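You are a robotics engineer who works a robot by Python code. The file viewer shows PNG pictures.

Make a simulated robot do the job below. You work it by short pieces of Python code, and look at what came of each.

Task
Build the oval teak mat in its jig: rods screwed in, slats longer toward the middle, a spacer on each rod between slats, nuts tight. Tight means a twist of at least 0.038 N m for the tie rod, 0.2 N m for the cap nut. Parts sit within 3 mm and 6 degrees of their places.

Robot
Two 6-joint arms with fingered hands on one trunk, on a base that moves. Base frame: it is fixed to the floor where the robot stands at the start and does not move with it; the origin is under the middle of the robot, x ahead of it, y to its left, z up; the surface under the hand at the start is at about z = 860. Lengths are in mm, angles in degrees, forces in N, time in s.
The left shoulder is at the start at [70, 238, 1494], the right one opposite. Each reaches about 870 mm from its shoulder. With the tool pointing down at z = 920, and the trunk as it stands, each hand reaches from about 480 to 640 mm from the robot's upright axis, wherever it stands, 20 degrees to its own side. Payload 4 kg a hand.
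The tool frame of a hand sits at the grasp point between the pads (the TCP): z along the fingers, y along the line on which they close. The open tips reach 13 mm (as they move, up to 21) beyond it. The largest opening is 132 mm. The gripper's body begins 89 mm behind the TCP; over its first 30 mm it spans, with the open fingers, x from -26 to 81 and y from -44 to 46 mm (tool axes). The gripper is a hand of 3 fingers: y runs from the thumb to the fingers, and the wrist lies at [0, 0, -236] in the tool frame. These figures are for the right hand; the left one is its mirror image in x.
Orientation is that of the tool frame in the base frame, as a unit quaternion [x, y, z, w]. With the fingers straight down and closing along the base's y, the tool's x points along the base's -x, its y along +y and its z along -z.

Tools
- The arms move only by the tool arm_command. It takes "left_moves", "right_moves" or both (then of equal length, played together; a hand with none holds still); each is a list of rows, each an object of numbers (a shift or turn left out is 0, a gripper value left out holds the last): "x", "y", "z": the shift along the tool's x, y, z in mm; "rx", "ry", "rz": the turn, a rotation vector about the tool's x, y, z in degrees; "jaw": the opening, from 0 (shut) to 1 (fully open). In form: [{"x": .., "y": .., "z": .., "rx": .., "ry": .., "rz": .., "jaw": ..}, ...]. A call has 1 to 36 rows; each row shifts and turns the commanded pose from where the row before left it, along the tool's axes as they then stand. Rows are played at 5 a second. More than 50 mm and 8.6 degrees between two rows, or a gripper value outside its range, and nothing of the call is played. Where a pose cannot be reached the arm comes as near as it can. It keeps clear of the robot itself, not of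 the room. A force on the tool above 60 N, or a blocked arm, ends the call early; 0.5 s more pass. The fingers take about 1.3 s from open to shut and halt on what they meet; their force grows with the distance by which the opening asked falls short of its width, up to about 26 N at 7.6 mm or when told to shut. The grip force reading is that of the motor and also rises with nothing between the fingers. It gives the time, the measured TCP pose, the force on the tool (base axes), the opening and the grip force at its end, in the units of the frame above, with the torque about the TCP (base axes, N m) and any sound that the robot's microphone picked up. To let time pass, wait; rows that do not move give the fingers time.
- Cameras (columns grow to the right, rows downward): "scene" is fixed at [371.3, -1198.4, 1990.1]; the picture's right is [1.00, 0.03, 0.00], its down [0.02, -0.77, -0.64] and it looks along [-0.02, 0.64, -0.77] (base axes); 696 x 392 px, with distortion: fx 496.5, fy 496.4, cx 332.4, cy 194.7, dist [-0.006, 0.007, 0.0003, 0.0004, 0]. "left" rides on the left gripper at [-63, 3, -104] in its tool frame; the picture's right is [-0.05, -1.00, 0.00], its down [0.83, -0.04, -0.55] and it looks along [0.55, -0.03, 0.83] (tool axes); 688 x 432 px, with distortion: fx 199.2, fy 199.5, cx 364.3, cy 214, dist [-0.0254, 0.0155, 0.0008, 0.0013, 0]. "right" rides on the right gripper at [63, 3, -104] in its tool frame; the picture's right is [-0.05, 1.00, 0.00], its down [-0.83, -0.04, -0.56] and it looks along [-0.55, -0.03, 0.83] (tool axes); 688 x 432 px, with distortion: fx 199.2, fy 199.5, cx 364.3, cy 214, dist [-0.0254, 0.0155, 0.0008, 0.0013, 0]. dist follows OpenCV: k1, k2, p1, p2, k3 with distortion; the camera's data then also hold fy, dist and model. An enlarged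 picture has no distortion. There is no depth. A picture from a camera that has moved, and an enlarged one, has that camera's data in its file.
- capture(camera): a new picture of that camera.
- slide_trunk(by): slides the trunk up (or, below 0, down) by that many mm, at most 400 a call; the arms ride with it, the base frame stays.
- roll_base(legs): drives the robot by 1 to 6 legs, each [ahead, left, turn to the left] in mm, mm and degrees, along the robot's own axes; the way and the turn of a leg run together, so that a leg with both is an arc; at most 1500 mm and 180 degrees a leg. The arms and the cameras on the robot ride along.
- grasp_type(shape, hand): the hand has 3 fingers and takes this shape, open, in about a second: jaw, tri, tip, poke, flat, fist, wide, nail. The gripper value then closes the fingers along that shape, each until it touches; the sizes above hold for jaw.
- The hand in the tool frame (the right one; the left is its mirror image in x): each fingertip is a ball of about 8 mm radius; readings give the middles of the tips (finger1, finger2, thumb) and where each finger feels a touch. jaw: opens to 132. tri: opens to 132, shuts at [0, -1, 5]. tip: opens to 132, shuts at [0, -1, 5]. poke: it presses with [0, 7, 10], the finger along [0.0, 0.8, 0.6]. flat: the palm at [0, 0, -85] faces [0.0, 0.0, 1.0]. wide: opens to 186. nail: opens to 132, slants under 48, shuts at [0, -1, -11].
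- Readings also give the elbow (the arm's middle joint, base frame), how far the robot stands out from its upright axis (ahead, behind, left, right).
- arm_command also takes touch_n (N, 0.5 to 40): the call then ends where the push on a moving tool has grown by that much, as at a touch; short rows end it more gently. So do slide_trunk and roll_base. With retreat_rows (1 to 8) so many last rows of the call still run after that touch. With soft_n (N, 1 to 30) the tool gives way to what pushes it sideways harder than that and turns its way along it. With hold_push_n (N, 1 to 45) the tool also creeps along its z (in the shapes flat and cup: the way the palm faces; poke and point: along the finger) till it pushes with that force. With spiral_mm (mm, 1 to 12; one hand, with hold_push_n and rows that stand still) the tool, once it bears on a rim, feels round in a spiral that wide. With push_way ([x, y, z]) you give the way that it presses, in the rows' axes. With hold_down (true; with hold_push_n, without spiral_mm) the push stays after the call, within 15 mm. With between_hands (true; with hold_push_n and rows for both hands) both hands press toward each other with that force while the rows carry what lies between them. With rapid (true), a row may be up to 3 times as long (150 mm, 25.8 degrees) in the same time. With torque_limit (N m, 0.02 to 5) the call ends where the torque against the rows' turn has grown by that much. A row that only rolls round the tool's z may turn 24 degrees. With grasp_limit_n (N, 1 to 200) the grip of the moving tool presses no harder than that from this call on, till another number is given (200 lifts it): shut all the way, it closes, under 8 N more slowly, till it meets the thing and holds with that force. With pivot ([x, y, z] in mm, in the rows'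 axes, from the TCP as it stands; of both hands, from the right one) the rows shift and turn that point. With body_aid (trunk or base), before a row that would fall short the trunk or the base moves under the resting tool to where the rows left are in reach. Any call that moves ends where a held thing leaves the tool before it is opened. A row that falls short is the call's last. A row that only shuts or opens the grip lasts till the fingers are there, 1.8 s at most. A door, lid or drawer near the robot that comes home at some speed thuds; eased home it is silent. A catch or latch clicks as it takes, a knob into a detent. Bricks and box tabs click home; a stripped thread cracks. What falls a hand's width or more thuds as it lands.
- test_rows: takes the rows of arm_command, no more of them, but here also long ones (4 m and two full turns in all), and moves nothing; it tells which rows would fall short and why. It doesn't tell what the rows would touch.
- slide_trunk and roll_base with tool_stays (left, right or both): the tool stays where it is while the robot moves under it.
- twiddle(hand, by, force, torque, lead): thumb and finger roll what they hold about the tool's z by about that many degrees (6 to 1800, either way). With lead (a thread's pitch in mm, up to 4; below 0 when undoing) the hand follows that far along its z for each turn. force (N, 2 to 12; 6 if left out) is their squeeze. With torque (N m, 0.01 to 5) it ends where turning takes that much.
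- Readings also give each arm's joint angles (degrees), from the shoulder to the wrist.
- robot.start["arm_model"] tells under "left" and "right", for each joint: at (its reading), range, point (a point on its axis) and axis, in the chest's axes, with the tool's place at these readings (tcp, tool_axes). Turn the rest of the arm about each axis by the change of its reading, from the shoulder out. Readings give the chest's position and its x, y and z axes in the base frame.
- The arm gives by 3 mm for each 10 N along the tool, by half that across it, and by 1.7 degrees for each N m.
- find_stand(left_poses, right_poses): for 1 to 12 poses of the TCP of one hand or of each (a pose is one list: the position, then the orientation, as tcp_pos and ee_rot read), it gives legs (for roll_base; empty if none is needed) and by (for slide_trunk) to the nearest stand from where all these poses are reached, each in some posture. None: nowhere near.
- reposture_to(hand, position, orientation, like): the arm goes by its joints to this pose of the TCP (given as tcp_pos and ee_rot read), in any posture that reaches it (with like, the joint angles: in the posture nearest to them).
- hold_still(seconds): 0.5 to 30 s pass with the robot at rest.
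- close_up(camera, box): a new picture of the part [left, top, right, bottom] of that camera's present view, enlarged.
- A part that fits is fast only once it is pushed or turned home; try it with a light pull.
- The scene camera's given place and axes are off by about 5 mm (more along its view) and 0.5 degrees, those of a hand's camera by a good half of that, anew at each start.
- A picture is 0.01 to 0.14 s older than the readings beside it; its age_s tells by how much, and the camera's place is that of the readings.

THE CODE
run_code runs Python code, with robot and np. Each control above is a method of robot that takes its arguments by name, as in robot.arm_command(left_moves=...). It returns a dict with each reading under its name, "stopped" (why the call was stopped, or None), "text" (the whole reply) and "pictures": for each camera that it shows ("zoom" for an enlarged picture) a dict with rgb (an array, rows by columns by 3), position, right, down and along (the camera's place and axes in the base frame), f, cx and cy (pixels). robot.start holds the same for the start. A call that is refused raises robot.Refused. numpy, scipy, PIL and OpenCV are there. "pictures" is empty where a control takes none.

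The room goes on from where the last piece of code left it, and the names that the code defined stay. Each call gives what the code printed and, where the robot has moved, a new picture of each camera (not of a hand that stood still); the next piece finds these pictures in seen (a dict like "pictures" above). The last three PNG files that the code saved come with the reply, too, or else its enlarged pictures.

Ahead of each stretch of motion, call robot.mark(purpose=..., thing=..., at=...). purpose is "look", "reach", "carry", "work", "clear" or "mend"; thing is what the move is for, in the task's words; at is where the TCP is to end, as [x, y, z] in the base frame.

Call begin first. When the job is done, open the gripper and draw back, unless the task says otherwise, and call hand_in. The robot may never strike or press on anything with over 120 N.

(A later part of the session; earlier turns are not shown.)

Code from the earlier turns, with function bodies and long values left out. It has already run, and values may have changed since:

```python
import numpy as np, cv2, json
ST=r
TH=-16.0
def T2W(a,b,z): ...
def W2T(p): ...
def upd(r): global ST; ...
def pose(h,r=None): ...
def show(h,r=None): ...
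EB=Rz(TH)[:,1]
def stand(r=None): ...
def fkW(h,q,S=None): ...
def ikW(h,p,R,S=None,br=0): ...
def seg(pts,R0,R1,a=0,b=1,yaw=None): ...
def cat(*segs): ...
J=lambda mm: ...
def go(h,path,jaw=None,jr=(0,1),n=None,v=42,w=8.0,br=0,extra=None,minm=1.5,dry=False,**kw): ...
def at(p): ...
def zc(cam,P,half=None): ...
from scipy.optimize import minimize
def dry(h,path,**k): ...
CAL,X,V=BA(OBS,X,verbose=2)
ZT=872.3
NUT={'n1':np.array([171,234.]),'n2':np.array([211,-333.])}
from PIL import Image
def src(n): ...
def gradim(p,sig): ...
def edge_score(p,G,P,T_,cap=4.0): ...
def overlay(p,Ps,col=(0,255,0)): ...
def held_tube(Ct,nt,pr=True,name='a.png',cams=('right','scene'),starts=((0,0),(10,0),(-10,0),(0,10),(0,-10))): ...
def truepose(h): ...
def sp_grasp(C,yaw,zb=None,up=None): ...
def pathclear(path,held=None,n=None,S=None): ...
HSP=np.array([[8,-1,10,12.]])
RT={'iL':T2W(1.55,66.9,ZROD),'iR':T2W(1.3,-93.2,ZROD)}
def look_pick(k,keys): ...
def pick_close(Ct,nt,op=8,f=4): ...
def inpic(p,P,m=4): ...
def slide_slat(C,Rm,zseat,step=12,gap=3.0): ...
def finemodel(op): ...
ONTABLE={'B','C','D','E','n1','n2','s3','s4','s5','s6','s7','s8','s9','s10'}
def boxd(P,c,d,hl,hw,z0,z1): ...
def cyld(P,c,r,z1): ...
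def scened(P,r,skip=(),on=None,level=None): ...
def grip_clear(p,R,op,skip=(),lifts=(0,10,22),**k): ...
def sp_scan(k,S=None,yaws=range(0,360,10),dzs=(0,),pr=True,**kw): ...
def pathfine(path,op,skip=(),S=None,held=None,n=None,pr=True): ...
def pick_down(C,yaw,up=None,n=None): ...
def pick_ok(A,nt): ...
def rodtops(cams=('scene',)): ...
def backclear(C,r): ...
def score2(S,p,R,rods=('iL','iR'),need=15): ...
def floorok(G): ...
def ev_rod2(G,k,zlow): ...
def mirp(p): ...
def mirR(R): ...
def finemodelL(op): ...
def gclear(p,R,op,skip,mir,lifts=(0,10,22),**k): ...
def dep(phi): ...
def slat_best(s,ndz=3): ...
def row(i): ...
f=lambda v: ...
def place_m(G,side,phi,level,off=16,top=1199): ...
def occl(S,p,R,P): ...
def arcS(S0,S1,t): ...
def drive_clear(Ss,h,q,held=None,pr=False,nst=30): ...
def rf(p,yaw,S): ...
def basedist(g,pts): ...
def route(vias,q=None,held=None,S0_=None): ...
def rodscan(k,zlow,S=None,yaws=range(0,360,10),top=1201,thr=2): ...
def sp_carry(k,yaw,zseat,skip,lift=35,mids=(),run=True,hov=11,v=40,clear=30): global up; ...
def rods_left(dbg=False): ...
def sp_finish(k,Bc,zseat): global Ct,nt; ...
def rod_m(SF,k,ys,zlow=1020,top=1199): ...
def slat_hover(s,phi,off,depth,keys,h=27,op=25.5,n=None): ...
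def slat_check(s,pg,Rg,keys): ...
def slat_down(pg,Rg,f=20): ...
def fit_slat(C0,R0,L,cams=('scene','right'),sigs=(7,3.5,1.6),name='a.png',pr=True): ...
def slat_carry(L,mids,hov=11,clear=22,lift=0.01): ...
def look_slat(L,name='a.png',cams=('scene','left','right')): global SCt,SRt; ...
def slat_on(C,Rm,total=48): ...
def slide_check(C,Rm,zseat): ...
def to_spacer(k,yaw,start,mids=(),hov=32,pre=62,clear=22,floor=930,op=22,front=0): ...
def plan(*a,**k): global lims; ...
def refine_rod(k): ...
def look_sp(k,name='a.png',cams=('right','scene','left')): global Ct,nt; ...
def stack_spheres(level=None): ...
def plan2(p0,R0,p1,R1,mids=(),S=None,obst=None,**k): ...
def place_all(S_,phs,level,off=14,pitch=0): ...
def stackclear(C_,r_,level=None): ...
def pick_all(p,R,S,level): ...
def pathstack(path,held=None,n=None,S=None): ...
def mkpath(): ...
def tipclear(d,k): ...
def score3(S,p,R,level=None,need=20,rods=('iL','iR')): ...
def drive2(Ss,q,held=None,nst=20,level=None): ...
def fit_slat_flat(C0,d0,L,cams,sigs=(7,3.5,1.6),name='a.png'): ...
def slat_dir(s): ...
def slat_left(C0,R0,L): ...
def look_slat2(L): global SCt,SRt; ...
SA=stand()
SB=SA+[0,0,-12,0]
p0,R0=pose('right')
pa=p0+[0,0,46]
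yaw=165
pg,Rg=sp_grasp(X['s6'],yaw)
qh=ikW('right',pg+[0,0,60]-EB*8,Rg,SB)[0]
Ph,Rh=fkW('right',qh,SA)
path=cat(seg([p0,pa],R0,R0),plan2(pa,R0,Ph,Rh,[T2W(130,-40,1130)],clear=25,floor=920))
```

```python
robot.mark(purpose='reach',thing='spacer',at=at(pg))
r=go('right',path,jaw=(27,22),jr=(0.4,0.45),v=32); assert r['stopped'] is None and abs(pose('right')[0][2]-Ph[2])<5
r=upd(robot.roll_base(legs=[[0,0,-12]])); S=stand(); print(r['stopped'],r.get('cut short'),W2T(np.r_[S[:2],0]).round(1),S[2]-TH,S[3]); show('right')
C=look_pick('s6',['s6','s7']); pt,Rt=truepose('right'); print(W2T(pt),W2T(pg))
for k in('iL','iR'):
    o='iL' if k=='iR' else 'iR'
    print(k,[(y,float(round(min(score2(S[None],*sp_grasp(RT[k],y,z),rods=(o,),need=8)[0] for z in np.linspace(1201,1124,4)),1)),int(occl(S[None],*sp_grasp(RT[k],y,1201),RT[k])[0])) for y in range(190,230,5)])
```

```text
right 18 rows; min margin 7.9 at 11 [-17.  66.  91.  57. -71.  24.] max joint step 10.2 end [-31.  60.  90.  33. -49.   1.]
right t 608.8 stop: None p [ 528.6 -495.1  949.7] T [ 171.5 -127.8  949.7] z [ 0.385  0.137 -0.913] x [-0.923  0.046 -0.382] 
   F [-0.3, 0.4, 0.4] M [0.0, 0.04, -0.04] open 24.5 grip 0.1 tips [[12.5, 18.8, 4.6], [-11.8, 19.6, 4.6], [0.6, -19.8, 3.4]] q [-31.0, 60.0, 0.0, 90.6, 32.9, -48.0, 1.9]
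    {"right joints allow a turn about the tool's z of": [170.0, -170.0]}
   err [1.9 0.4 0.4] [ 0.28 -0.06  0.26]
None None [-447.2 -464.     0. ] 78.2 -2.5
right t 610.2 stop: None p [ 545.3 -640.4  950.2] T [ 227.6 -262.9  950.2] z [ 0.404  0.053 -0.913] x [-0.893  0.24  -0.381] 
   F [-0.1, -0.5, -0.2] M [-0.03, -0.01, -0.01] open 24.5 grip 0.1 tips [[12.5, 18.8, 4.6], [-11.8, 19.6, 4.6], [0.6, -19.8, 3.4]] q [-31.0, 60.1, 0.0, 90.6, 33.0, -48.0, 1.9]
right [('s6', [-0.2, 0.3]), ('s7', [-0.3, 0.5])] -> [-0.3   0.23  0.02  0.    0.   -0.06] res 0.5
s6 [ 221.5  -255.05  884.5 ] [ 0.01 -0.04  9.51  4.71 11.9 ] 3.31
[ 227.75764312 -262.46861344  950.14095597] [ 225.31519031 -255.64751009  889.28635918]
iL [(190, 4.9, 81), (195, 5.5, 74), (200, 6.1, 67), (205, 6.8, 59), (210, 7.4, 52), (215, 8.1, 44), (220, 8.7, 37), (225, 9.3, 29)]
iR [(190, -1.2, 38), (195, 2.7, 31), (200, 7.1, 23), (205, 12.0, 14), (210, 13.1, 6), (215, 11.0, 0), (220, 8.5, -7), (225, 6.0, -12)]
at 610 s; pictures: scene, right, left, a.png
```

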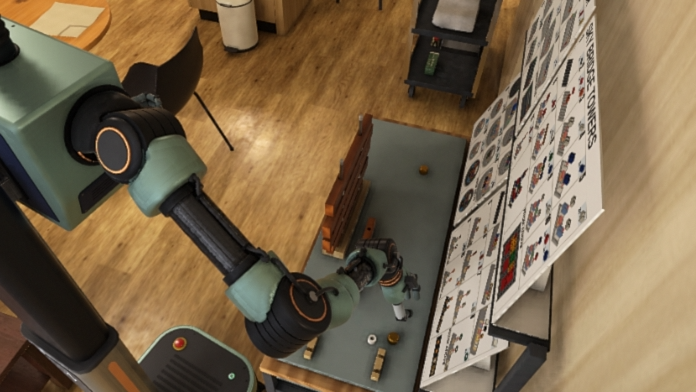

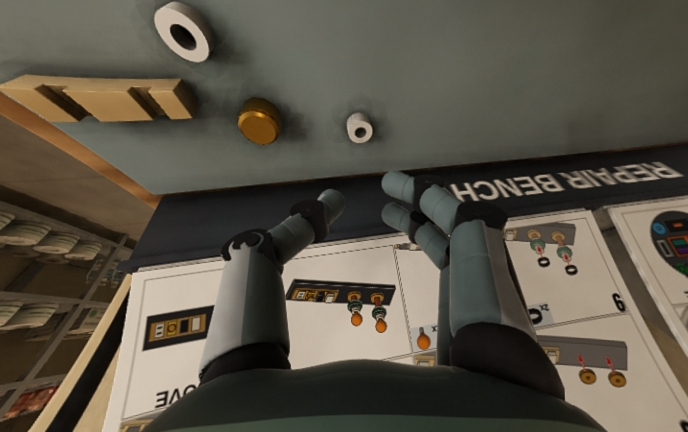

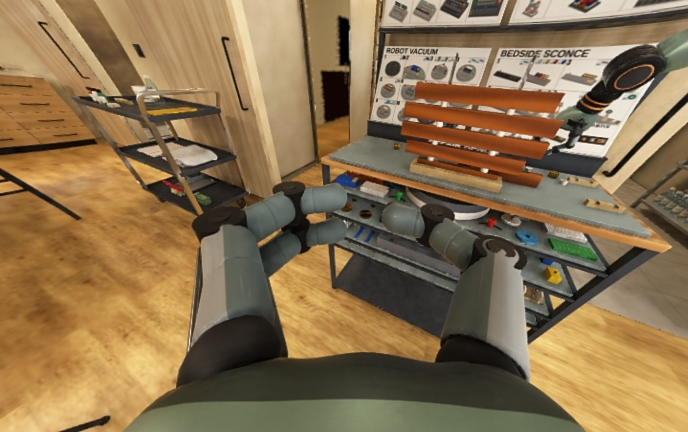

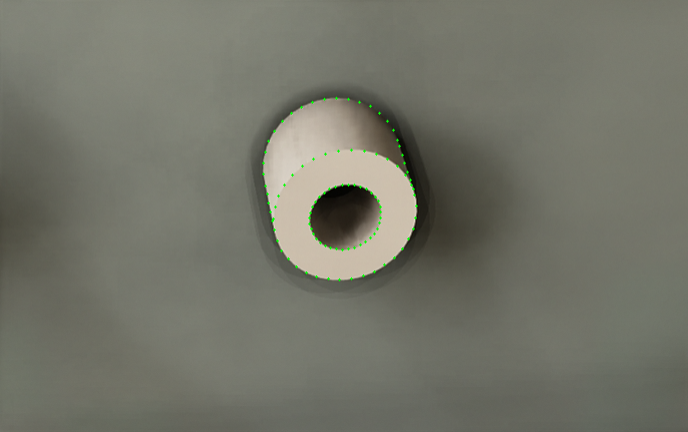

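```python
N2PICS=[zc('right',T2W(*NUT['n2'],884),40),zc('scene',T2W(*NUT['n2'],884),14)]; N1PICS=[zc('scene',T2W(*NUT['n1'],884),14)]
Ct,nt,A=pick_down(C+[0,0,0.3],165,n=8)
if pick_ok(A,nt):
    Ct,nt=pick_close(Ct,nt); ONTABLE.discard('s6')
    path=sp_carry('iL',208,1124.7,(),lift=28,mids=[T2W(170,-60,1130),T2W(120,20,1200)],clear=32); pathstack(path,HSP)
```

```text
right 8 rows; min margin 11.8 at 0 [-29.  58.  89.  33. -49.  -0.] max joint step 2.6 end [-19.  45.  77.  27. -47. -12.]
right t 612.6 stop: None p [ 544.5 -633.5  890.8] T [ 224.9 -256.4  890.8] z [ 0.408  0.052 -0.912] x [-0.892  0.236 -0.385] 
   F [-1.9, -2.4, 5.8] M [-0.11, 0.05, -0.01] open 21.6 grip 0.1 tips [[12.5, 18.8, 4.6], [-11.8, 19.6, 4.6], [0.2, -19.5, 4.8]] q [-19.7, 45.6, 0.0, 77.8, 26.2, -46.9, -10.9]
    {'left_mean force': [0.03, -0.12, 0.2], 'right_mean force': [-0.98, -1.24, 4.25], 'right_touch': [None, None, [4.5, -22.9, 13.6]], "right joints allow a turn about the tool's z of": [180.0, -160.0]}
top [ 221.02 -256.18  887.54] n [0.044 0.003 0.999] sc 1.41 tool [4.29 0.82 1.08] [-0.423  0.14  -0.895] tilt 2.6
grip point in tool [4.92 0.61 2.42] off [-1.08  0.61 -2.18] high by -2.49 F [-0.98, -1.24, 4.25]
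right t 613.7 stop: None p [ 544.3 -631.9  889.7] T [ 224.3 -255.   889.7] z [ 0.408  0.052 -0.912] x [-0.892  0.236 -0.385] 
   F [-0.6, -1.3, 2.5] M [-0.09, 0.03, 0.0] open 12.4 grip 4.3 tips [[12.5, 14.4, 5.2], [-11.6, 10.0, 5.0], [-0.4, -14.5, 4.4]] q [-19.6, 45.5, 0.0, 77.7, 26.2, -46.8, -10.9]
    {'left_mean force': [-0.01, 0.25, 0.0], 'right_mean force': [-1.0, -2.02, 4.39], 'right_touch': [[9.8, 8.1, 3.5], None, [4.3, -11.2, 7.3]], "right joints allow a turn about the tool's z of": [180.0, -160.0]}
top [ 225.04 -255.5   884.12] n [-0.012  0.006  1.   ] sc 1.28 tool [ 1.31 -0.06  4.08] [-0.37   0.15  -0.917] tilt 0.8
  tip height over top -3.0  from axis 18.1
  tip height over top 5.4  from axis 15.5
  tip height over top -1.8  from axis 14.4
up [-0.359  0.154 -0.921] off 0.7 deg
   plan len 521 rot 48 floor 33.6 back 44 obst 32.0 zmax 1221 m 5.1 cost 12.4
   plan len 520 rot 45 floor 35.0 back 44 obst 33.2 zmax 1221 m 5.0 cost 12.4
   plan len 538 rot 65 floor 35.9 back 44 obst 31.5 zmax 1225 m 5.0 cost 13.3
right 16 rows; min margin 5.0 at 13 [  29.   22.  105.   17. -110.  -53.] max joint step 8.4 end [  33.   15.   99.   12. -108.  -57.]
rod clear [188. 179. 159. 140. 126. 108.  87.  66.  47.  39.  47.  64.  48.  28.   6.  -1.]
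tcp [[224, -255, 905], [211, -233, 969], [182, -197, 1030], [152, -148, 1081], [119, -99, 1130], [82, -53, 1180], [42, 1, 1217], [9, 56, 1219]]
n2:24 n2:35 back:45 back:49 back:60 back:72 stack:72 stack:64 stack:59 stack:55 stack:46 stack:39 stack:37 stack:40 stack:46 stack:54 stack:63 stack:66 stack:65 stack:64 stack:64 stack:66 stack:70 stack:74 stack:78 stack:81 stack:82 stack:81 stack:79 stack:78
every row is in reach
right 20 rows; min margin 6.6 at 0 [  33.   15.   99.   12. -108.  -57.] max joint step 0.6 end [ 25.  14.  95.  11. -97. -58.]
stack clear [107. 104.  89.  71.  58.  45.  37.  47.  64.  58.  64.  69.  72.  72.  70.  68.]
at 614 s; pictures: scene, right, a.png
```

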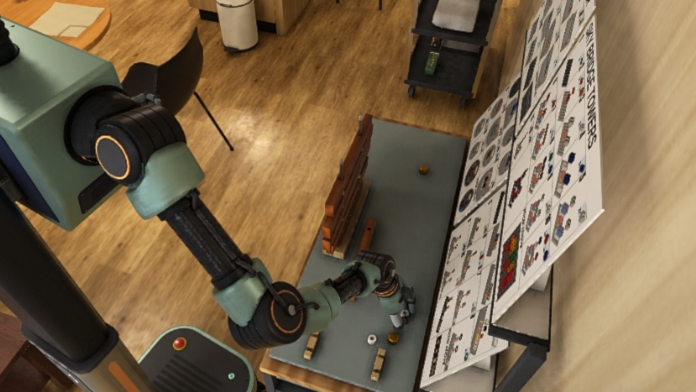

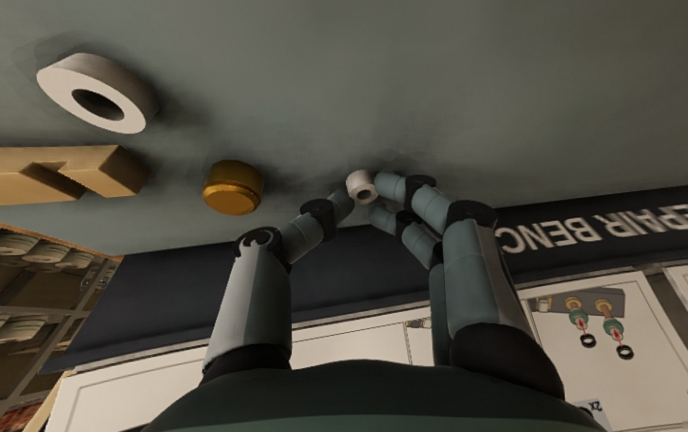

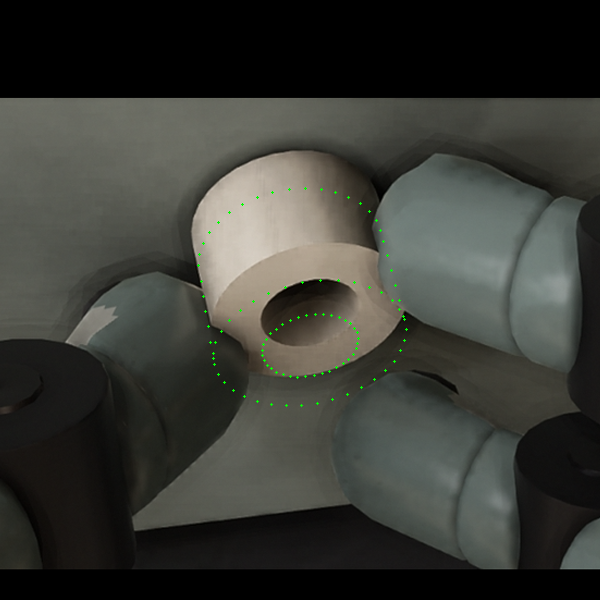

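```python
Ct,nt,C2,n_=held_tube(np.array([5.5,0.2,3.8]),np.array([-0.362,0.175,-0.915]),cams=('right',),starts=((0,0),))
for t in ST['right_fingertips']:
    d=np.array(t)-Ct; print('  tip height over top %.1f  from axis %.1f'%(d@nt,np.linalg.norm(d-nt*(d@nt))))
path=sp_carry('iL',208,1124.7,(),lift=28,mids=[T2W(170,-60,1130)],clear=32); pathstack(path,HSP)
```

```text
top [ 220.7  -255.61  883.49] n [-0.014  0.041  0.999] sc 2.62 tool [5.56 0.07 3.02] [-0.368  0.184 -0.911] tilt 2.5
  tip height over top -1.9  from axis 16.0
  tip height over top 6.3  from axis 18.9
  tip height over top -1.7  from axis 15.7
up [-0.399  0.152 -0.904] off 2.6 deg
   plan len 525 rot 48 floor 34.5 back 44 obst 32.0 zmax 1224 m 5.1 cost 12.5
   plan len 537 rot 75 floor 39.7 back 44 obst 30.9 zmax 1229 m 5.2 cost 13.0
right 16 rows; min margin 5.1 at 12 [  25.   27.  108.   19. -110.  -50.] max joint step 6.7 end [  32.   15.  100.   11. -106.  -58.]
rod clear [188. 179. 156. 133. 114. 101.  78.  56.  37.  35.  48.  68.  47.  28.   6.  -1.]
tcp [[224, -255, 905], [212, -231, 969], [184, -194, 1031], [157, -146, 1085], [127, -95, 1136], [92, -47, 1187], [51, 7, 1222], [13, 59, 1220]]
n2:24 n2:36 back:45 back:48 back:59 back:71 stack:71 stack:62 stack:57 stack:52 stack:42 stack:36 stack:36 stack:40 stack:47 stack:56 stack:67 stack:73 stack:73 stack:74 stack:75 stack:77 stack:80 stack:83 stack:85 stack:85 stack:84 stack:82 stack:79 stack:78
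every row is in reach
right 20 rows; min margin 8.5 at 0 [  32.   15.  100.   11. -106.  -58.] max joint step 0.6 end [ 25.  14.  96.   9. -95. -58.]
stack clear [107. 104.  88.  69.  56.  41.  36.  48.  68.  67.  72.  81.  81.  76.  71.  68.]
at 614 s; pictures: scene, a.png
```

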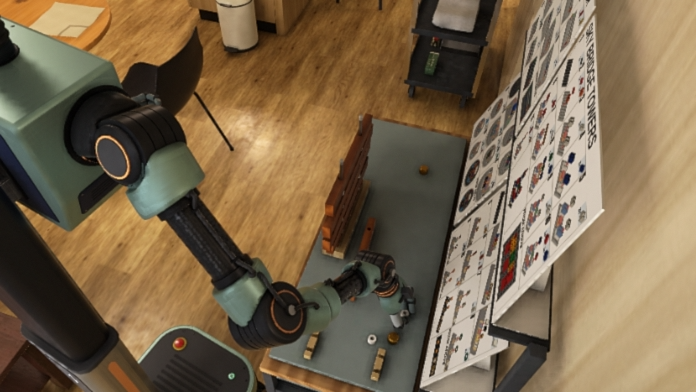

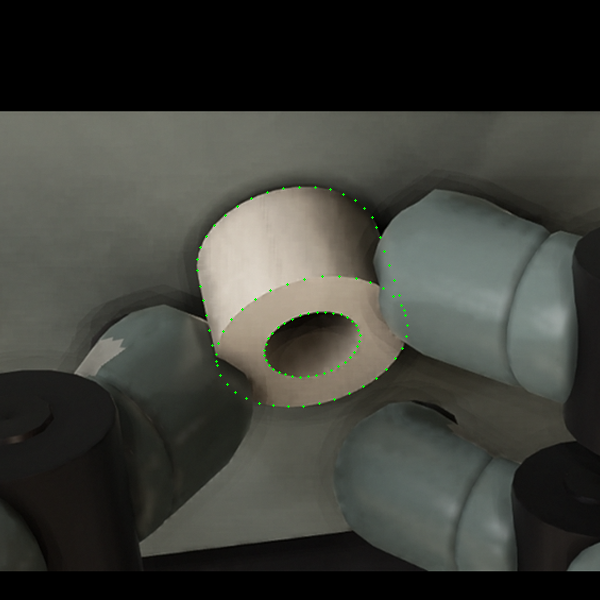

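```python
go('right',path,v=36,extra=[{}])
KS=['s7','Dr','Dl']; KH=['Dr','s7','Dl']
Bc=look_sp('iL')
```

```text
right 18 rows; min margin 5.1 at 14 [  26.   26.  107.   18. -110.  -51.] max joint step 5.9 end [  32.   15.  100.   11. -106.  -58.]
right t 618.3 stop: None p [ 427.7 -261.7 1215.8] T [  10.1   68.8 1215.8] z [ 0.266  0.331 -0.906] x [-0.815 -0.425 -0.394] 
   F [0.1, 0.1, -0.8] M [0.01, 0.02, 0.0] open 11.2 grip 2.8 tips [[13.0, 15.1, 5.0], [-12.6, 11.5, 4.5], [-0.4, -14.5, 4.4]] q [31.5, 15.8, 0.0, 100.2, 11.6, -106.6, -57.1]
    {'right_touch': [[10.0, 9.2, 5.1], None, [2.7, -8.1, 4.5]], "right joints allow a turn about the tool's z of": [230.0, -110.0]}
   err [ 5.3 -0.6 -1.7] [ 0.    0.37 -0.35]
right no features
left cam turn [0.    0.083 0.087] sc 3.05
hand camera vs rod [1.11 0.35] sc 2.55
top [   6.01   66.37 1211.9 ] n [-0.03  -0.002  1.   ] sc 2.38 tool [5.94 0.3  3.  ] [-0.371  0.176 -0.912] tilt 1.7
bottom - rod top [ 4.72 -0.61 10.3 ]
at 618 s; pictures: scene, right, a.png
```

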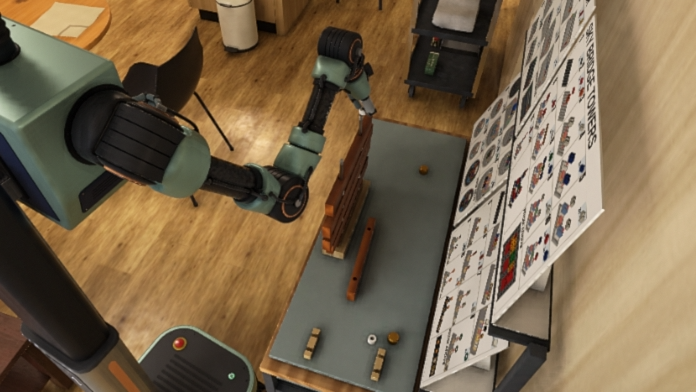

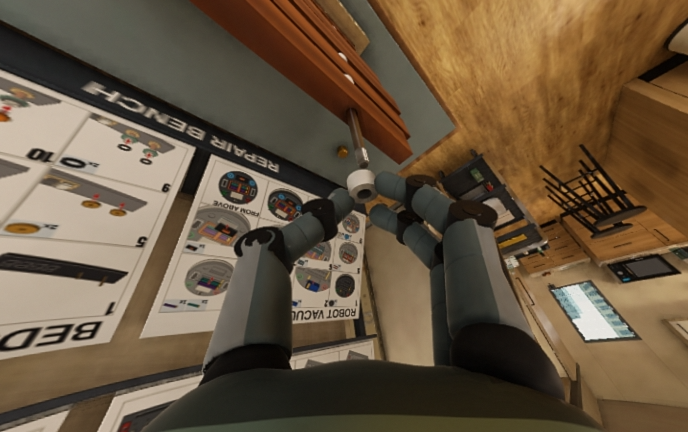

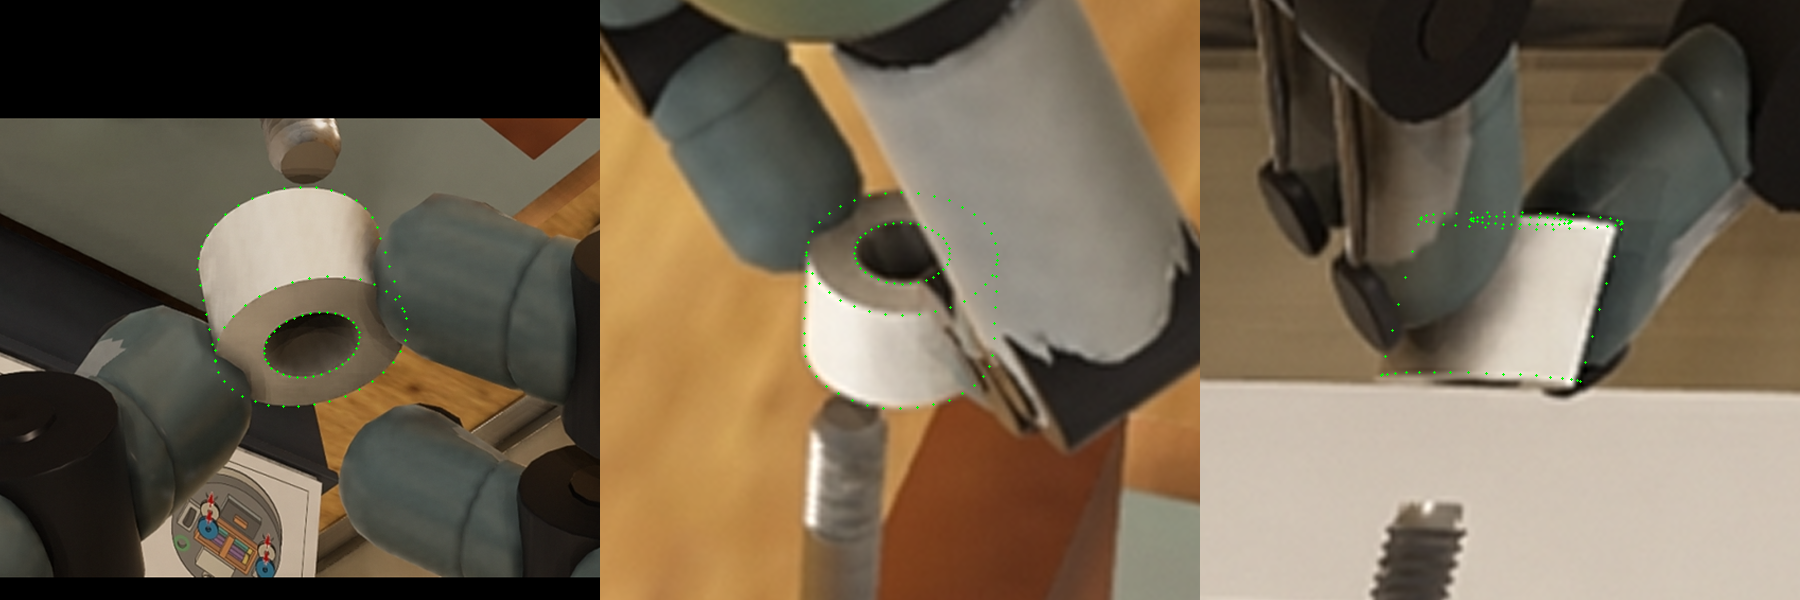

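```python
gap=sp_finish('iL',Bc,1124.7)
```

```text
right t 619.1 stop: None p [ 422.8 -259.  1211.3] T [   4.7   70.  1211.3] z [ 0.266  0.331 -0.906] x [-0.815 -0.425 -0.394] 
   F [-0.4, 0.1, -0.2] M [0.03, 0.0, -0.01] open 11.2 grip 3.3 tips [[13.0, 15.1, 5.0], [-12.6, 11.5, 4.5], [-0.4, -14.5, 4.4]] q [30.9, 14.9, 0.0, 100.2, 10.6, -106.0, -57.2]
    {'right_touch': [[9.8, 9.4, 4.6], None, [2.4, -8.4, 5.0]], "right joints allow a turn about the tool's z of": [230.0, -110.0]}
right no features
left cam turn [0.004 0.074 0.093] sc 3.03
hand camera vs rod [0.15 2.36] sc 2.29
top [   0.92   66.79 1205.56] n [-0.034 -0.001  0.999] sc 2.23 tool [6.   0.33 2.8 ] [-0.372  0.179 -0.911] tilt 1.9
bottom - rod top [-0.32 -0.19  3.97]
right t 620.5 stop: None p [ 422.4 -258.5 1193.9] T [   4.2   70.4 1193.9] z [ 0.266  0.331 -0.906] x [-0.815 -0.425 -0.394] 
   F [0.0, 0.4, 0.2] M [0.02, 0.0, 0.0] open 11.2 grip 3.9 tips [[13.0, 15.1, 5.0], [-12.6, 11.5, 4.5], [-0.4, -14.5, 4.4]] q [29.0, 14.6, 0.0, 99.6, 10.3, -103.6, -57.2]
    {'right_touch': [[10.0, 9.0, 5.1], None, [1.5, -7.5, 4.3]], "right joints allow a turn about the tool's z of": [230.0, -110.0]}
right no features
left cam turn [0.01  0.072 0.103] sc 3.04
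hand camera vs rod [-0.29  0.67] sc 2.16
top [   1.11   66.52 1188.42] n [-0.023 -0.001  1.   ] sc 2.35 tool [6.08 0.31 2.58] [-0.379  0.17  -0.91 ] tilt 1.3
bottom - rod top [ -0.27  -0.47 -13.18]
True
right 20 rows; min margin 11.8 at 0 [  29.   15.   99.   10. -103.  -57.] max joint step 0.4 end [ 25.  14.  95.   9. -95. -57.]
right t 622.2 stop: None p [ 422.5 -261.3 1142.4] T [   5.    67.7 1142.4] z [ 0.266  0.331 -0.906] x [-0.815 -0.425 -0.394] 
   F [-0.9, -1.2, -0.6] M [0.02, -0.02, -0.02] open 11.2 grip 2.7 tips [[13.0, 15.1, 5.0], [-12.6, 11.5, 4.5], [-0.4, -14.5, 4.4]] q [24.4, 13.8, 0.0, 96.7, 9.3, -96.1, -57.5]
    {'right_touch': [[8.6, 9.1, 5.2], None, [2.2, -9.0, 4.2]], "right joints allow a turn about the tool's z of": [230.0, -110.0]}
right no features
left cam turn [-0.007  0.086  0.077] sc 3.04
top [   1.25   65.24 1137.44] n [-0.02  -0.009  1.   ] sc 2.43 tool [5.95 0.27 2.82] [-0.374  0.163 -0.913] tilt 1.2
above seat 0.7
at 622 s; pictures: scene, right, a.png
```

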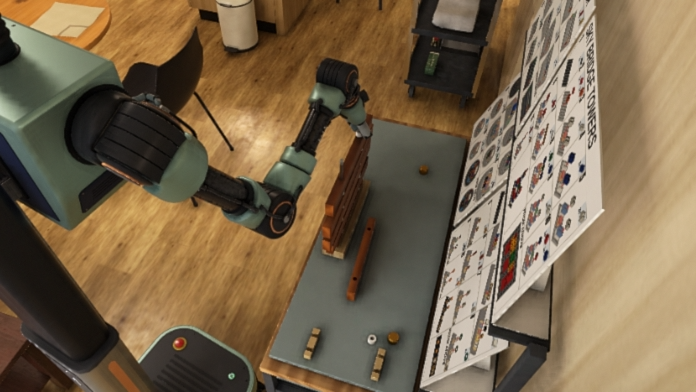

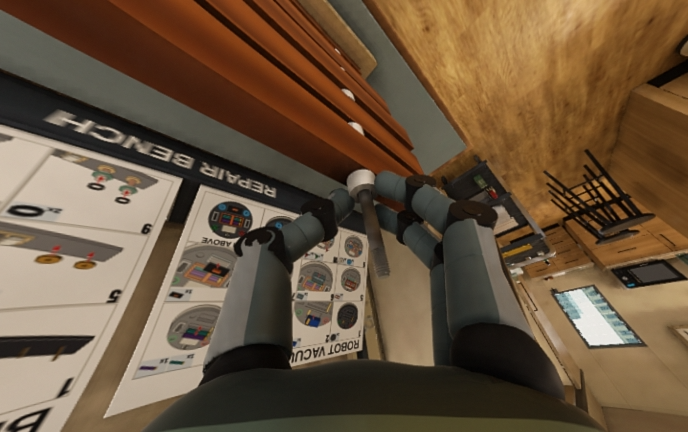

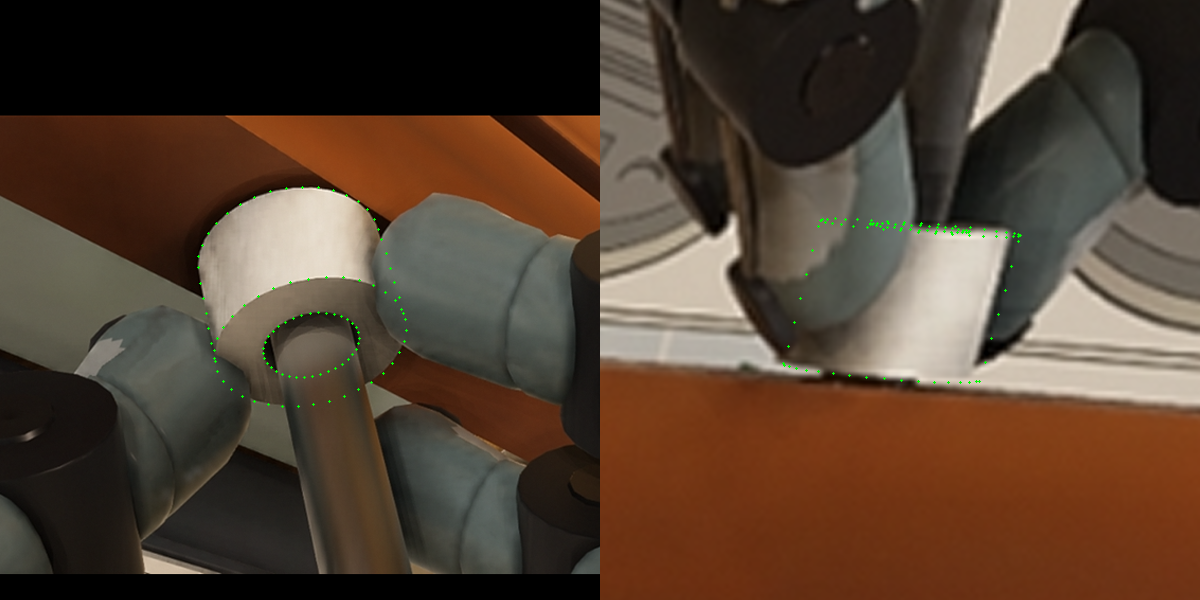

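```python
robot.mark(purpose='clear',thing='spacer',at=at(pose('right')[0]))
r=upd(robot.arm_command(right_moves=[{'jaw':J(22.5)}])); show('right')
p0,R0=pose('right'); yh=np.r_[R0[:2,1],0]; yh/=np.linalg.norm(yh); st=-R0[:,2]*30+np.r_[R0[:2,0],0]*22+yh*7; print(tipclear(st,'iL'))
sp_scan('s7',yaws=range(135,170,5))
path,pg=to_spacer('s7',150,st,mids=[T2W(-80,-150,1130),T2W(0,-290,1050),T2W(60,-100,1200)],clear=30,pre=58,hov=32); pathstack(path)
```

```text
right t 623.2 stop: None p [ 422.8 -261.4 1142.5] T [   5.3   67.7 1142.5] z [ 0.266  0.331 -0.906] x [-0.815 -0.425 -0.394] 
   F [0.0, -0.9, -0.2] M [0.01, 0.0, 0.04] open 21.1 grip 0.0 tips [[12.4, 19.1, 5.0], [-12.3, 17.7, 4.8], [0.2, -20.0, 4.7]] q [24.4, 13.9, 0.0, 96.7, 9.4, -96.1, -57.5]
    {'left_mean force': [-0.13, -0.24, -0.09], 'right_mean force': [0.15, -0.2, 0.04], "right joints allow a turn about the tool's z of": [230.0, -110.0]}
[7.2, 5.1, 8.6]
135 clear 3.9 n2 [15.6]
140 clear 4.8 n2 [15.1]
145 clear 5.9 n2 [14.5]
150 clear 7.4 n2 [13.9]
155 clear 6.6 rack1 [13.3]
160 clear 4.9 rack1 [12.7]
165 clear 3.3 rack1 [12.1]
   plan len 585 rot 108 floor 33.7 back 97 obst 28.5 zmax 1194 m 5.0 cost 17.5
   plan len 602 rot 69 floor 25.4 back 97 obst 29.8 zmax 1170 m 6.9 cost 14.6
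   plan len 522 rot 77 floor 40.2 back 97 obst 29.9 zmax 1179 m 4.0 cost 12.9
right 17 rows; min margin 4.0 at 11 [-34.  74. 112.  42. -67.  20.] max joint step 10.6 end [-44.  57. 100.  20. -52.  30.]
rod clear [ -8.  16.  36.  32.  41.  32.  35.  47.  64.  85. 108. 133. 157. 180. 214. 225. 225.]
tcp [[-4, 60, 1153], [-15, 4, 1179], [40, -49, 1164], [85, -90, 1138], [117, -146, 1098], [133, -210, 1052], [146, -275, 1006], [163, -336, 957], [166, -345, 921]]
stack:9 stack:19 stack:31 stack:38 stack:40 stack:38 stack:36 stack:30 stack:27 stack:30 stack:36 stack:44 stack:51 stack:58 stack:56 stack:46 stack:35 stack:29 stack:28 stack:35 stack:45 stack:46 stack:53 stack:65 D:78 rack1:74 rack1:55 rack1:37 rack1:24 rack1:18
every row is in reach
stack clear [ 14.  35.  41.  36.  35.  36.  42.  54.  45.  29.  32.  45.  57.  83. 111. 121. 121.]
at 623 s; pictures: scene, right
```

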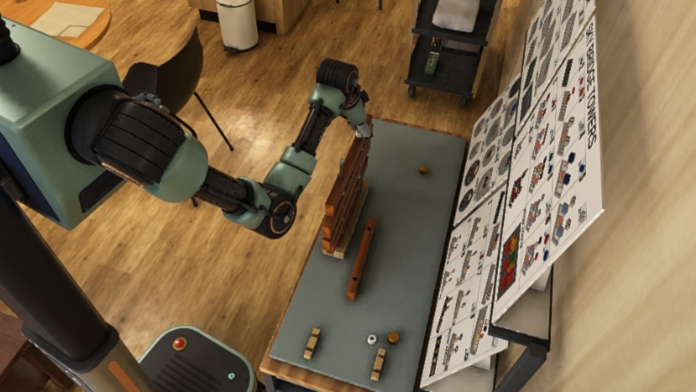

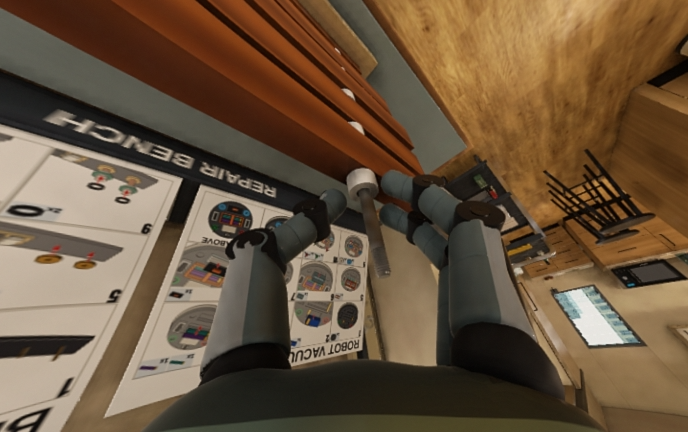

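```python
robot.mark(purpose='reach',thing='spacer',at=at(pg))
r=go('right',path,v=30,extra=[{}])
C=look_pick('s7',['s7']); pt,Rt=truepose('right'); print(W2T(pt),W2T(pg))
N2PICS.append(zc('right',T2W(*NUT['n2'],884),45))
```

```text
right 22 rows; min margin 4.0 at 14 [-32.  74. 112.  44. -67.  18.] max joint step 9.0 end [-44.  57. 100.  20. -52.  30.]
right t 628.7 stop: None p [ 465.9 -702.   922.1] T [ 168.2 -344.   922.1] z [ 0.402 -0.054 -0.914] x [-0.802  0.461 -0.38 ] 
   F [-0.4, 0.8, 0.6] M [0.01, 0.01, 0.01] open 21.0 grip 0.0 tips [[12.4, 19.1, 5.0], [-12.0, 19.1, 5.9], [0.2, -20.0, 4.7]] q [-43.6, 57.1, 0.0, 100.2, 19.7, -52.5, 29.8]
    {"right joints allow a turn about the tool's z of": [140.0, -200.0]}
   err [1.8 1.4 0.8] [ 0.09 -0.01  0.14]
right [('s7', [0.7, -0.5])] -> [ 0.19 -0.52 -0.11  0.04  0.01  0.01] res 0.3
s7 [ 162.97 -343.8   884.46] [ 0.04 -0.05  9.54  4.74 11.98] 3.3
[ 167.75651108 -342.84619126  922.39454009] [ 166.45758392 -345.35973248  889.28635918]
at 629 s; pictures: scene, right, a.png
```

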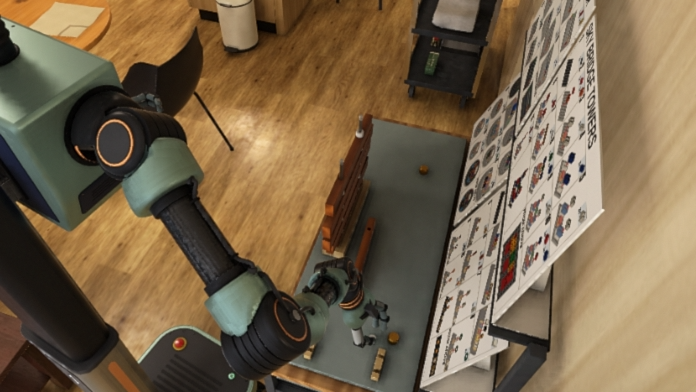

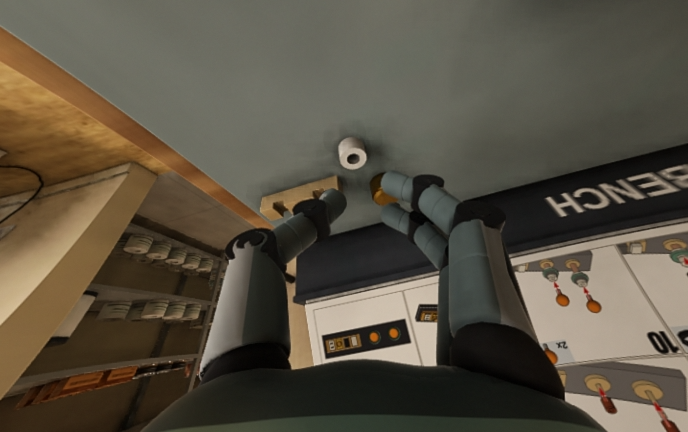

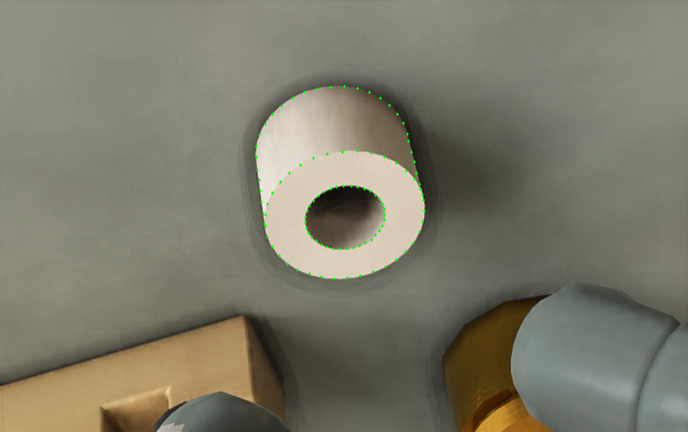

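```python
print(src('fitcircle_any')); print(src('zc')); print(src('overlay')); print(src('edge_score')); print(src('gradim')); print(src('held_tube')); print(src('fit_tube')); print(src('tube_curves'))
Image.fromarray(np.hstack([cv2.resize(p['rgb'],(688,420)) for p in N2PICS[:2]])).save('a.png')
```

```text
code54: def fitcircle_any(p,C,r,search=3,dbg=None,arc=None,ex=(1,0,0),ey=(0,1,0)):
    """circle by colour-gradient magnitude, any polarity"""
    C=np.asarray(C,float); ex=np.asarray(ex,float); ey=np.asarray(ey,float); s=16; w=r+search+2; im=plane_view([p],C,ex,ey,-w,w,-w,w,s,0); f=cv2.GaussianBlur(im.astype('f4'),(0,0),1.5)
    gx=np.gradient(f,axis=1); gy=np.gradient(f,axis=0); th=np.linspace(0,2*np.pi,90,endpoint=False)
    if arc is not None: th=th[arc(th)]
    co,si=np.cos(th),np.sin(th)
    def sc(x,y,rr):
        u=(x+rr*co+w)*s-.5; v=(y+rr*si+w)*s-.5
        d=np.stack([map_coordinates(gx[...,k],[v,u],order=1)*co+map_coordinates(gy[...,k],[v,u],order=1)*si for k in range(3)],-1)
        return np.sqrt(np.linalg.norm(d,axis=1)).mean()
    g=np.arange(-search,search+.01,0.2); b=max((sc(x,y,r),x,y) for x in g for y in g); z0=np.array([b[1],b[2],r])
    z=minimize(lambda z:-sc(*z),z0,method='Nelder-Mead',options=dict(xatol=.005,initial_simplex=z0+np.vstack([np.zeros(3),0.08*np.eye(3)]))).x
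    if dbg is not None:
        im=im.copy()
        for t in th[::3]: cv2.circle(im,(int((z[0]+z[2]*np.cos(t)+w)*s),int((z[1]+z[2]*np.sin(t)+w)*s)),0,(0,255,0),-1)
        dbg.append(cv2.resize(im,(256,256)) if im.shape[0]!=256 else im)
    return C+z[0]*ex+z[1]*ey,z[2],sc(*z)

code34: def zc(cam,P,half=None): return cc(cam,zoomat(cam,cc(cam,B_[cam]),P,half or (58 if cam=='scene' else 57)))

code117: def overlay(p,Ps,col=(0,255,0)):
    im=p['rgb'].copy()
    for u,v in proj(p,Ps)[0]: cv2.circle(im,(int(round(u)),int(round(v))),1,col,-1)
    return cv2.resize(im,(688,432))

code117: def edge_score(p,G,P,T_,cap=4.0):
    uv,_=proj(p,P); uv2,_=proj(p,P+T_*0.1); t=uv2-uv; t/=np.linalg.norm(t,axis=1,keepdims=True)+1e-9
    c=[uv[:,1],uv[:,0]]; g=np.stack([map_coordinates(G[0][...,k],c,order=1)*(-t[:,1])+map_coordinates(G[1][...,k],c,order=1)*t[:,0] for k in range(3)],-1)
    a=np.linalg.norm(g,axis=1); return np.log1p(a/cap*3)

code117: def gradim(p,sig):
    f=cv2.GaussianBlur(np.sqrt(p['rgb'].astype('f4'))*16,(0,0),sig); return np.gradient(f,axis=1)*sig,np.gradient(f,axis=0)*sig

code118: def held_tube(Ct,nt,pr=True,name='a.png',cams=('right','scene'),starts=((0,0),(10,0),(-10,0),(0,10),(0,-10))):
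    pt,Rt=truepose('right'); C0=pt+Rt@Ct; ps=[zc(c,C0) for c in cams]
    C,n_,sc=fit_tube(ps,C0,Rt@nt,starts=starts); Ct=Rt.T@(C-pt); nt=Rt.T@n_
    print('top',W2T(C).round(2),'n',(Rz(-TH)@n_).round(3),'sc %.2f'%sc,'tool',Ct.round(2),nt.round(3),'tilt %.1f'%np.degrees(np.arccos(n_[2])))
    if name:
        ims=[]
        for p in ps:
            uv,dz=proj(p,C-n_*6); s=p['f']/dz; k=600/(60*s); M=np.array([[k,0,300-k*uv[0]],[0,k,300-k*uv[1]]]); im=cv2.warpAffine(p['rgb'],M,(600,600),flags=cv2.INTER_CUBIC)
            for u,v in proj(p,tube_curves(C,n_,p['position'])[0])[0][::2]@M[:,:2].T+M[:,2]: cv2.circle(im,(int(round(u)),int(round(v))),1,(0,255,0),-1)
            ims.append(im)
        Image.fromarray(np.hstack(ims)).save(name)
    return Ct,nt,C,n_

code117: def fit_tube(ps,C0,n0,sigs=(5,2.5,1.3),curves=tube_curves,prior=(4.,25.),starts=((0,0),(10,0),(-10,0),(0,10),(0,-10))):
    e1,e2,n0=basis(np.asarray(n0,float))
    def mk(z): return C0+z[:3],Rv(e1*z[3]*5+e2*z[4]*5)@n0
    best=None; GG={s:[gradim(p,s) for p in ps] for s in sigs}
    for st in starts:
        z=np.r_[0,0,0,st[0]/5,st[1]/5]
        for s in sigs:
            def f(z):
                C,n=mk(z); return -np.mean([edge_score(p,G,*curves(C,n,p['position'])).mean() for p,G in zip(ps,GG[s])])+0.01*((z[:3]/prior[0])**2).sum()+0.01*((z[3:]*5/prior[1])**2).sum()
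            o=minimize(f,z,method='Nelder-Mead',options=dict(xatol=.01,fatol=1e-4,maxfev=500,initial_simplex=z+np.vstack([np.zeros(5),0.15*s*np.eye(5)]))); z=o.x
        if best is None or o.fun<best[0]: best=(o.fun,z)
    C,n=mk(best[1]); return C,n,-best[0]

code117: def tube_curves(C,n,cam,ro=10.,ri=4.65,H=12.2,N=72):
    e1,e2,n=basis(n); th=np.linspace(0,2*np.pi,N,endpoint=False); U=np.cos(th)[:,None]*e1+np.sin(th)[:,None]*e2; Tn=-np.sin(th)[:,None]*e1+np.cos(th)[:,None]*e2
    v=cam-C; vp=v-n*(v@n); d=np.linalg.norm(vp); vp/=d; vq=np.cross(n,vp); al=np.arccos(ro/d)
    P=[C+ri*U,C+ro*U]; T_=[Tn,Tn]
    ph=np.linspace(-al,al,N//2); P.append(C-n*H+ro*(np.cos(ph)[:,None]*vp+np.sin(ph)[:,None]*vq)); T_.append(-np.sin(ph)[:,None]*vp+np.cos(ph)[:,None]*vq)
    for s in(-1,1):
        P.append(C+ro*(np.cos(al)*vp+s*np.sin(al)*vq)-np.linspace(0.5,H-.5,12)[:,None]*n); T_.append(np.tile(n,(12,1)))
    return np.concatenate(P),np.concatenate(T_)
at 629 s; pictures: a.png
```

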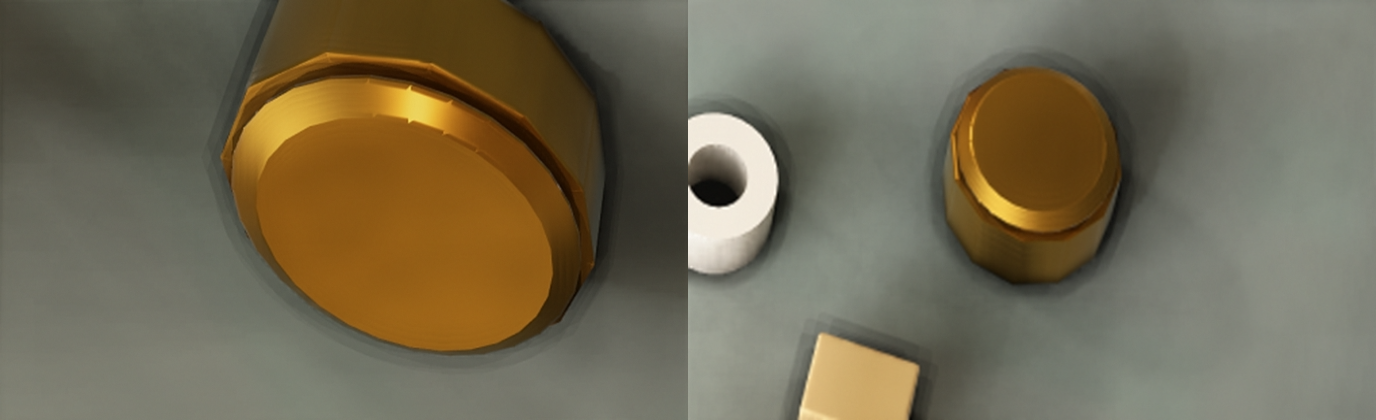

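```python
def nut_curves(C,n,cam,H=20.,rt=10.5,r2=12.5,h2=2.,R12=13.5,hb=4.,ph=0.,N=60,poly=True):
    """C: centre of the top face"""
    n=n/np.linalg.norm(n); e1=np.array([1.,0,0]); e1=e1-n*(e1@n); e1/=np.linalg.norm(e1); e2=np.cross(n,e1)
    th=np.linspace(0,2*np.pi,N,endpoint=False); U=np.cos(th)[:,None]*e1+np.sin(th)[:,None]*e2; Tn=-np.sin(th)[:,None]*e1+np.cos(th)[:,None]*e2
    v=cam-C; vp=v-n*(v@n); d=np.linalg.norm(vp); vp/=d; P=[];T_=[]
    if v@n>0: P+=[C+rt*U]; T_+=[Tn]
    k=U@vp>-0.2; P+=[C-h2*n+r2*U[k]]; T_+=[Tn[k]]
    a=np.radians(ph)+np.arange(13)*np.pi/6; V=np.cos(a)[:,None]*e1+np.sin(a)[:,None]*e2; vis=[]
    for i in range(12):
        m=(V[i]+V[i+1])/2; vis.append((vp*d-m*R12)@m>0)
        if vis[-1]:
            s=np.linspace(0.1,0.9,5)[:,None]; t=V[i+1]-V[i]; t/=np.linalg.norm(t); E_=R12*(V[i]*(1-s)+V[i+1]*s)
            P+=[C-H*n+E_,C-hb*n+E_]; T_+=[np.tile(t,(5,1))]*2
    for i in range(12):
        if vis[i]!=vis[i-1]: P.append(C+R12*V[i]-np.linspace(hb+.5,H-.5,12)[:,None]*n); T_.append(np.tile(n,(12,1)))
    return np.concatenate(P),np.concatenate(T_)
def nscore(p,G,P,T_):
    k=inpic(p,P,4); return edge_score(p,G,P[k],T_[k]).mean()
ez=np.array([0,0,1.]); ps=N2PICS[:2]; best=None
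GG={s:[gradim(p,s) for p in ps] for s in(6,3,1.5)}
for ph0 in(0,10,20):
    z=np.array([211,-333,20,10.5,12.5,2,13.5,4,ph0/4.])
    for s in(6,3,1.5):
        f=lambda z:-np.mean([nscore(p,G,*nut_curves(T2W(z[0],z[1],ZT+z[2]),ez,p['position'],*z[2:8],z[8]*4)) for p,G in zip(ps,GG[s])])
        o=minimize(f,z,method='Nelder-Mead',options=dict(xatol=.01,fatol=1e-4,maxfev=1200,initial_simplex=z+np.vstack([np.zeros(9),0.15*s*np.eye(9)]))); z=o.x
    print(z.round(2),-o.fun)
    if best is None or o.fun<best[0]: best=(o.fun,z)
z=best[1]
Image.fromarray(np.hstack([overlay(p,(lambda P:P[inpic(p,P)])(nut_curves(T2W(z[0],z[1],ZT+z[2]),ez,p['position'],*z[2:8],z[8]*4)[0])) for p in ps])).save('a.png')
```

```text
[ 211.73 -327.05   16.23   11.13   13.85    2.39   13.42    4.24    4.43] 1.8727255422873947
[ 211.26 -327.25   16.58   10.7    13.38    3.56   13.71    3.66   -1.59] 1.9664667256966024
[ 209.7  -326.32   19.15   10.48   12.58    2.14   13.46    0.89    5.15] 2.5274333325914373
at 629 s; pictures: a.png
```

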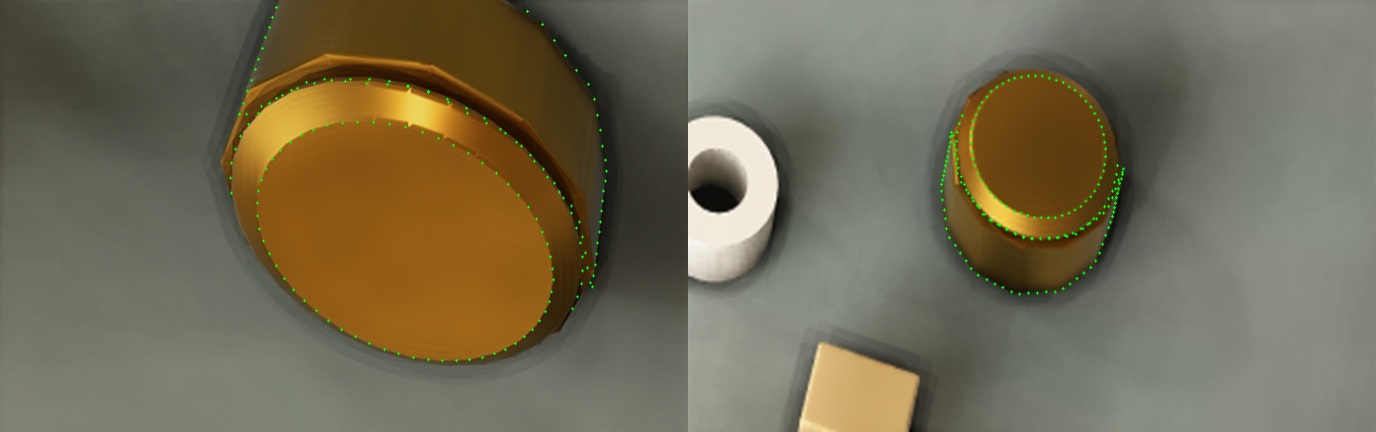

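```python
best=None
for ph0 in(15,20,25):
    z=np.array([209.7,-326.3,19.15,10.5,12.55,2.1,13.4,3.2,ph0/4.])
    for s in(3,1.5):
        f=lambda z:-np.mean([nscore(p,G,*nut_curves(T2W(z[0],z[1],ZT+z[2]),ez,p['position'],*z[2:8],z[8]*4)) for p,G in zip(ps,GG[s])])
        o=minimize(f,z,method='Nelder-Mead',options=dict(xatol=.01,fatol=1e-4,maxfev=1500,initial_simplex=z+np.vstack([np.zeros(9),0.08*s*np.eye(9)]))); z=o.x
    print(z.round(2),-o.fun)
    if best is None or o.fun<best[0]: best=(o.fun,z)
z=best[1]; NZ=z.copy(); NUT['n2']=(z[0],z[1])
Image.fromarray(np.hstack([overlay(p,(lambda P:P[inpic(p,P)])(nut_curves(T2W(z[0],z[1],ZT+z[2]),ez,p['position'],*z[2:8],z[8]*4)[0])) for p in ps])).save('a.png')
sp_scan('s7',yaws=range(135,170,5))
```

```text
[ 209.67 -326.3    19.21   10.48   12.58    2.19   13.48    3.67    4.67] 2.532984719110754
[ 209.68 -326.31   19.19   10.48   12.58    2.14   13.49    3.64    4.66] 2.532983083704804
[ 209.67 -326.3    19.18   10.48   12.59    2.08   13.49    3.61    4.72] 2.5329997373587743
135 clear 3.6 n2 [15.6]
140 clear 4.2 n2 [15.1]
145 clear 4.8 n2 [14.5]
150 clear 5.8 n2 [13.9]
155 clear 6.6 rack1 [13.3]
160 clear 4.9 rack1 [12.7]
165 clear 3.3 rack1 [12.1]
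at 629 s; pictures: a.png
```

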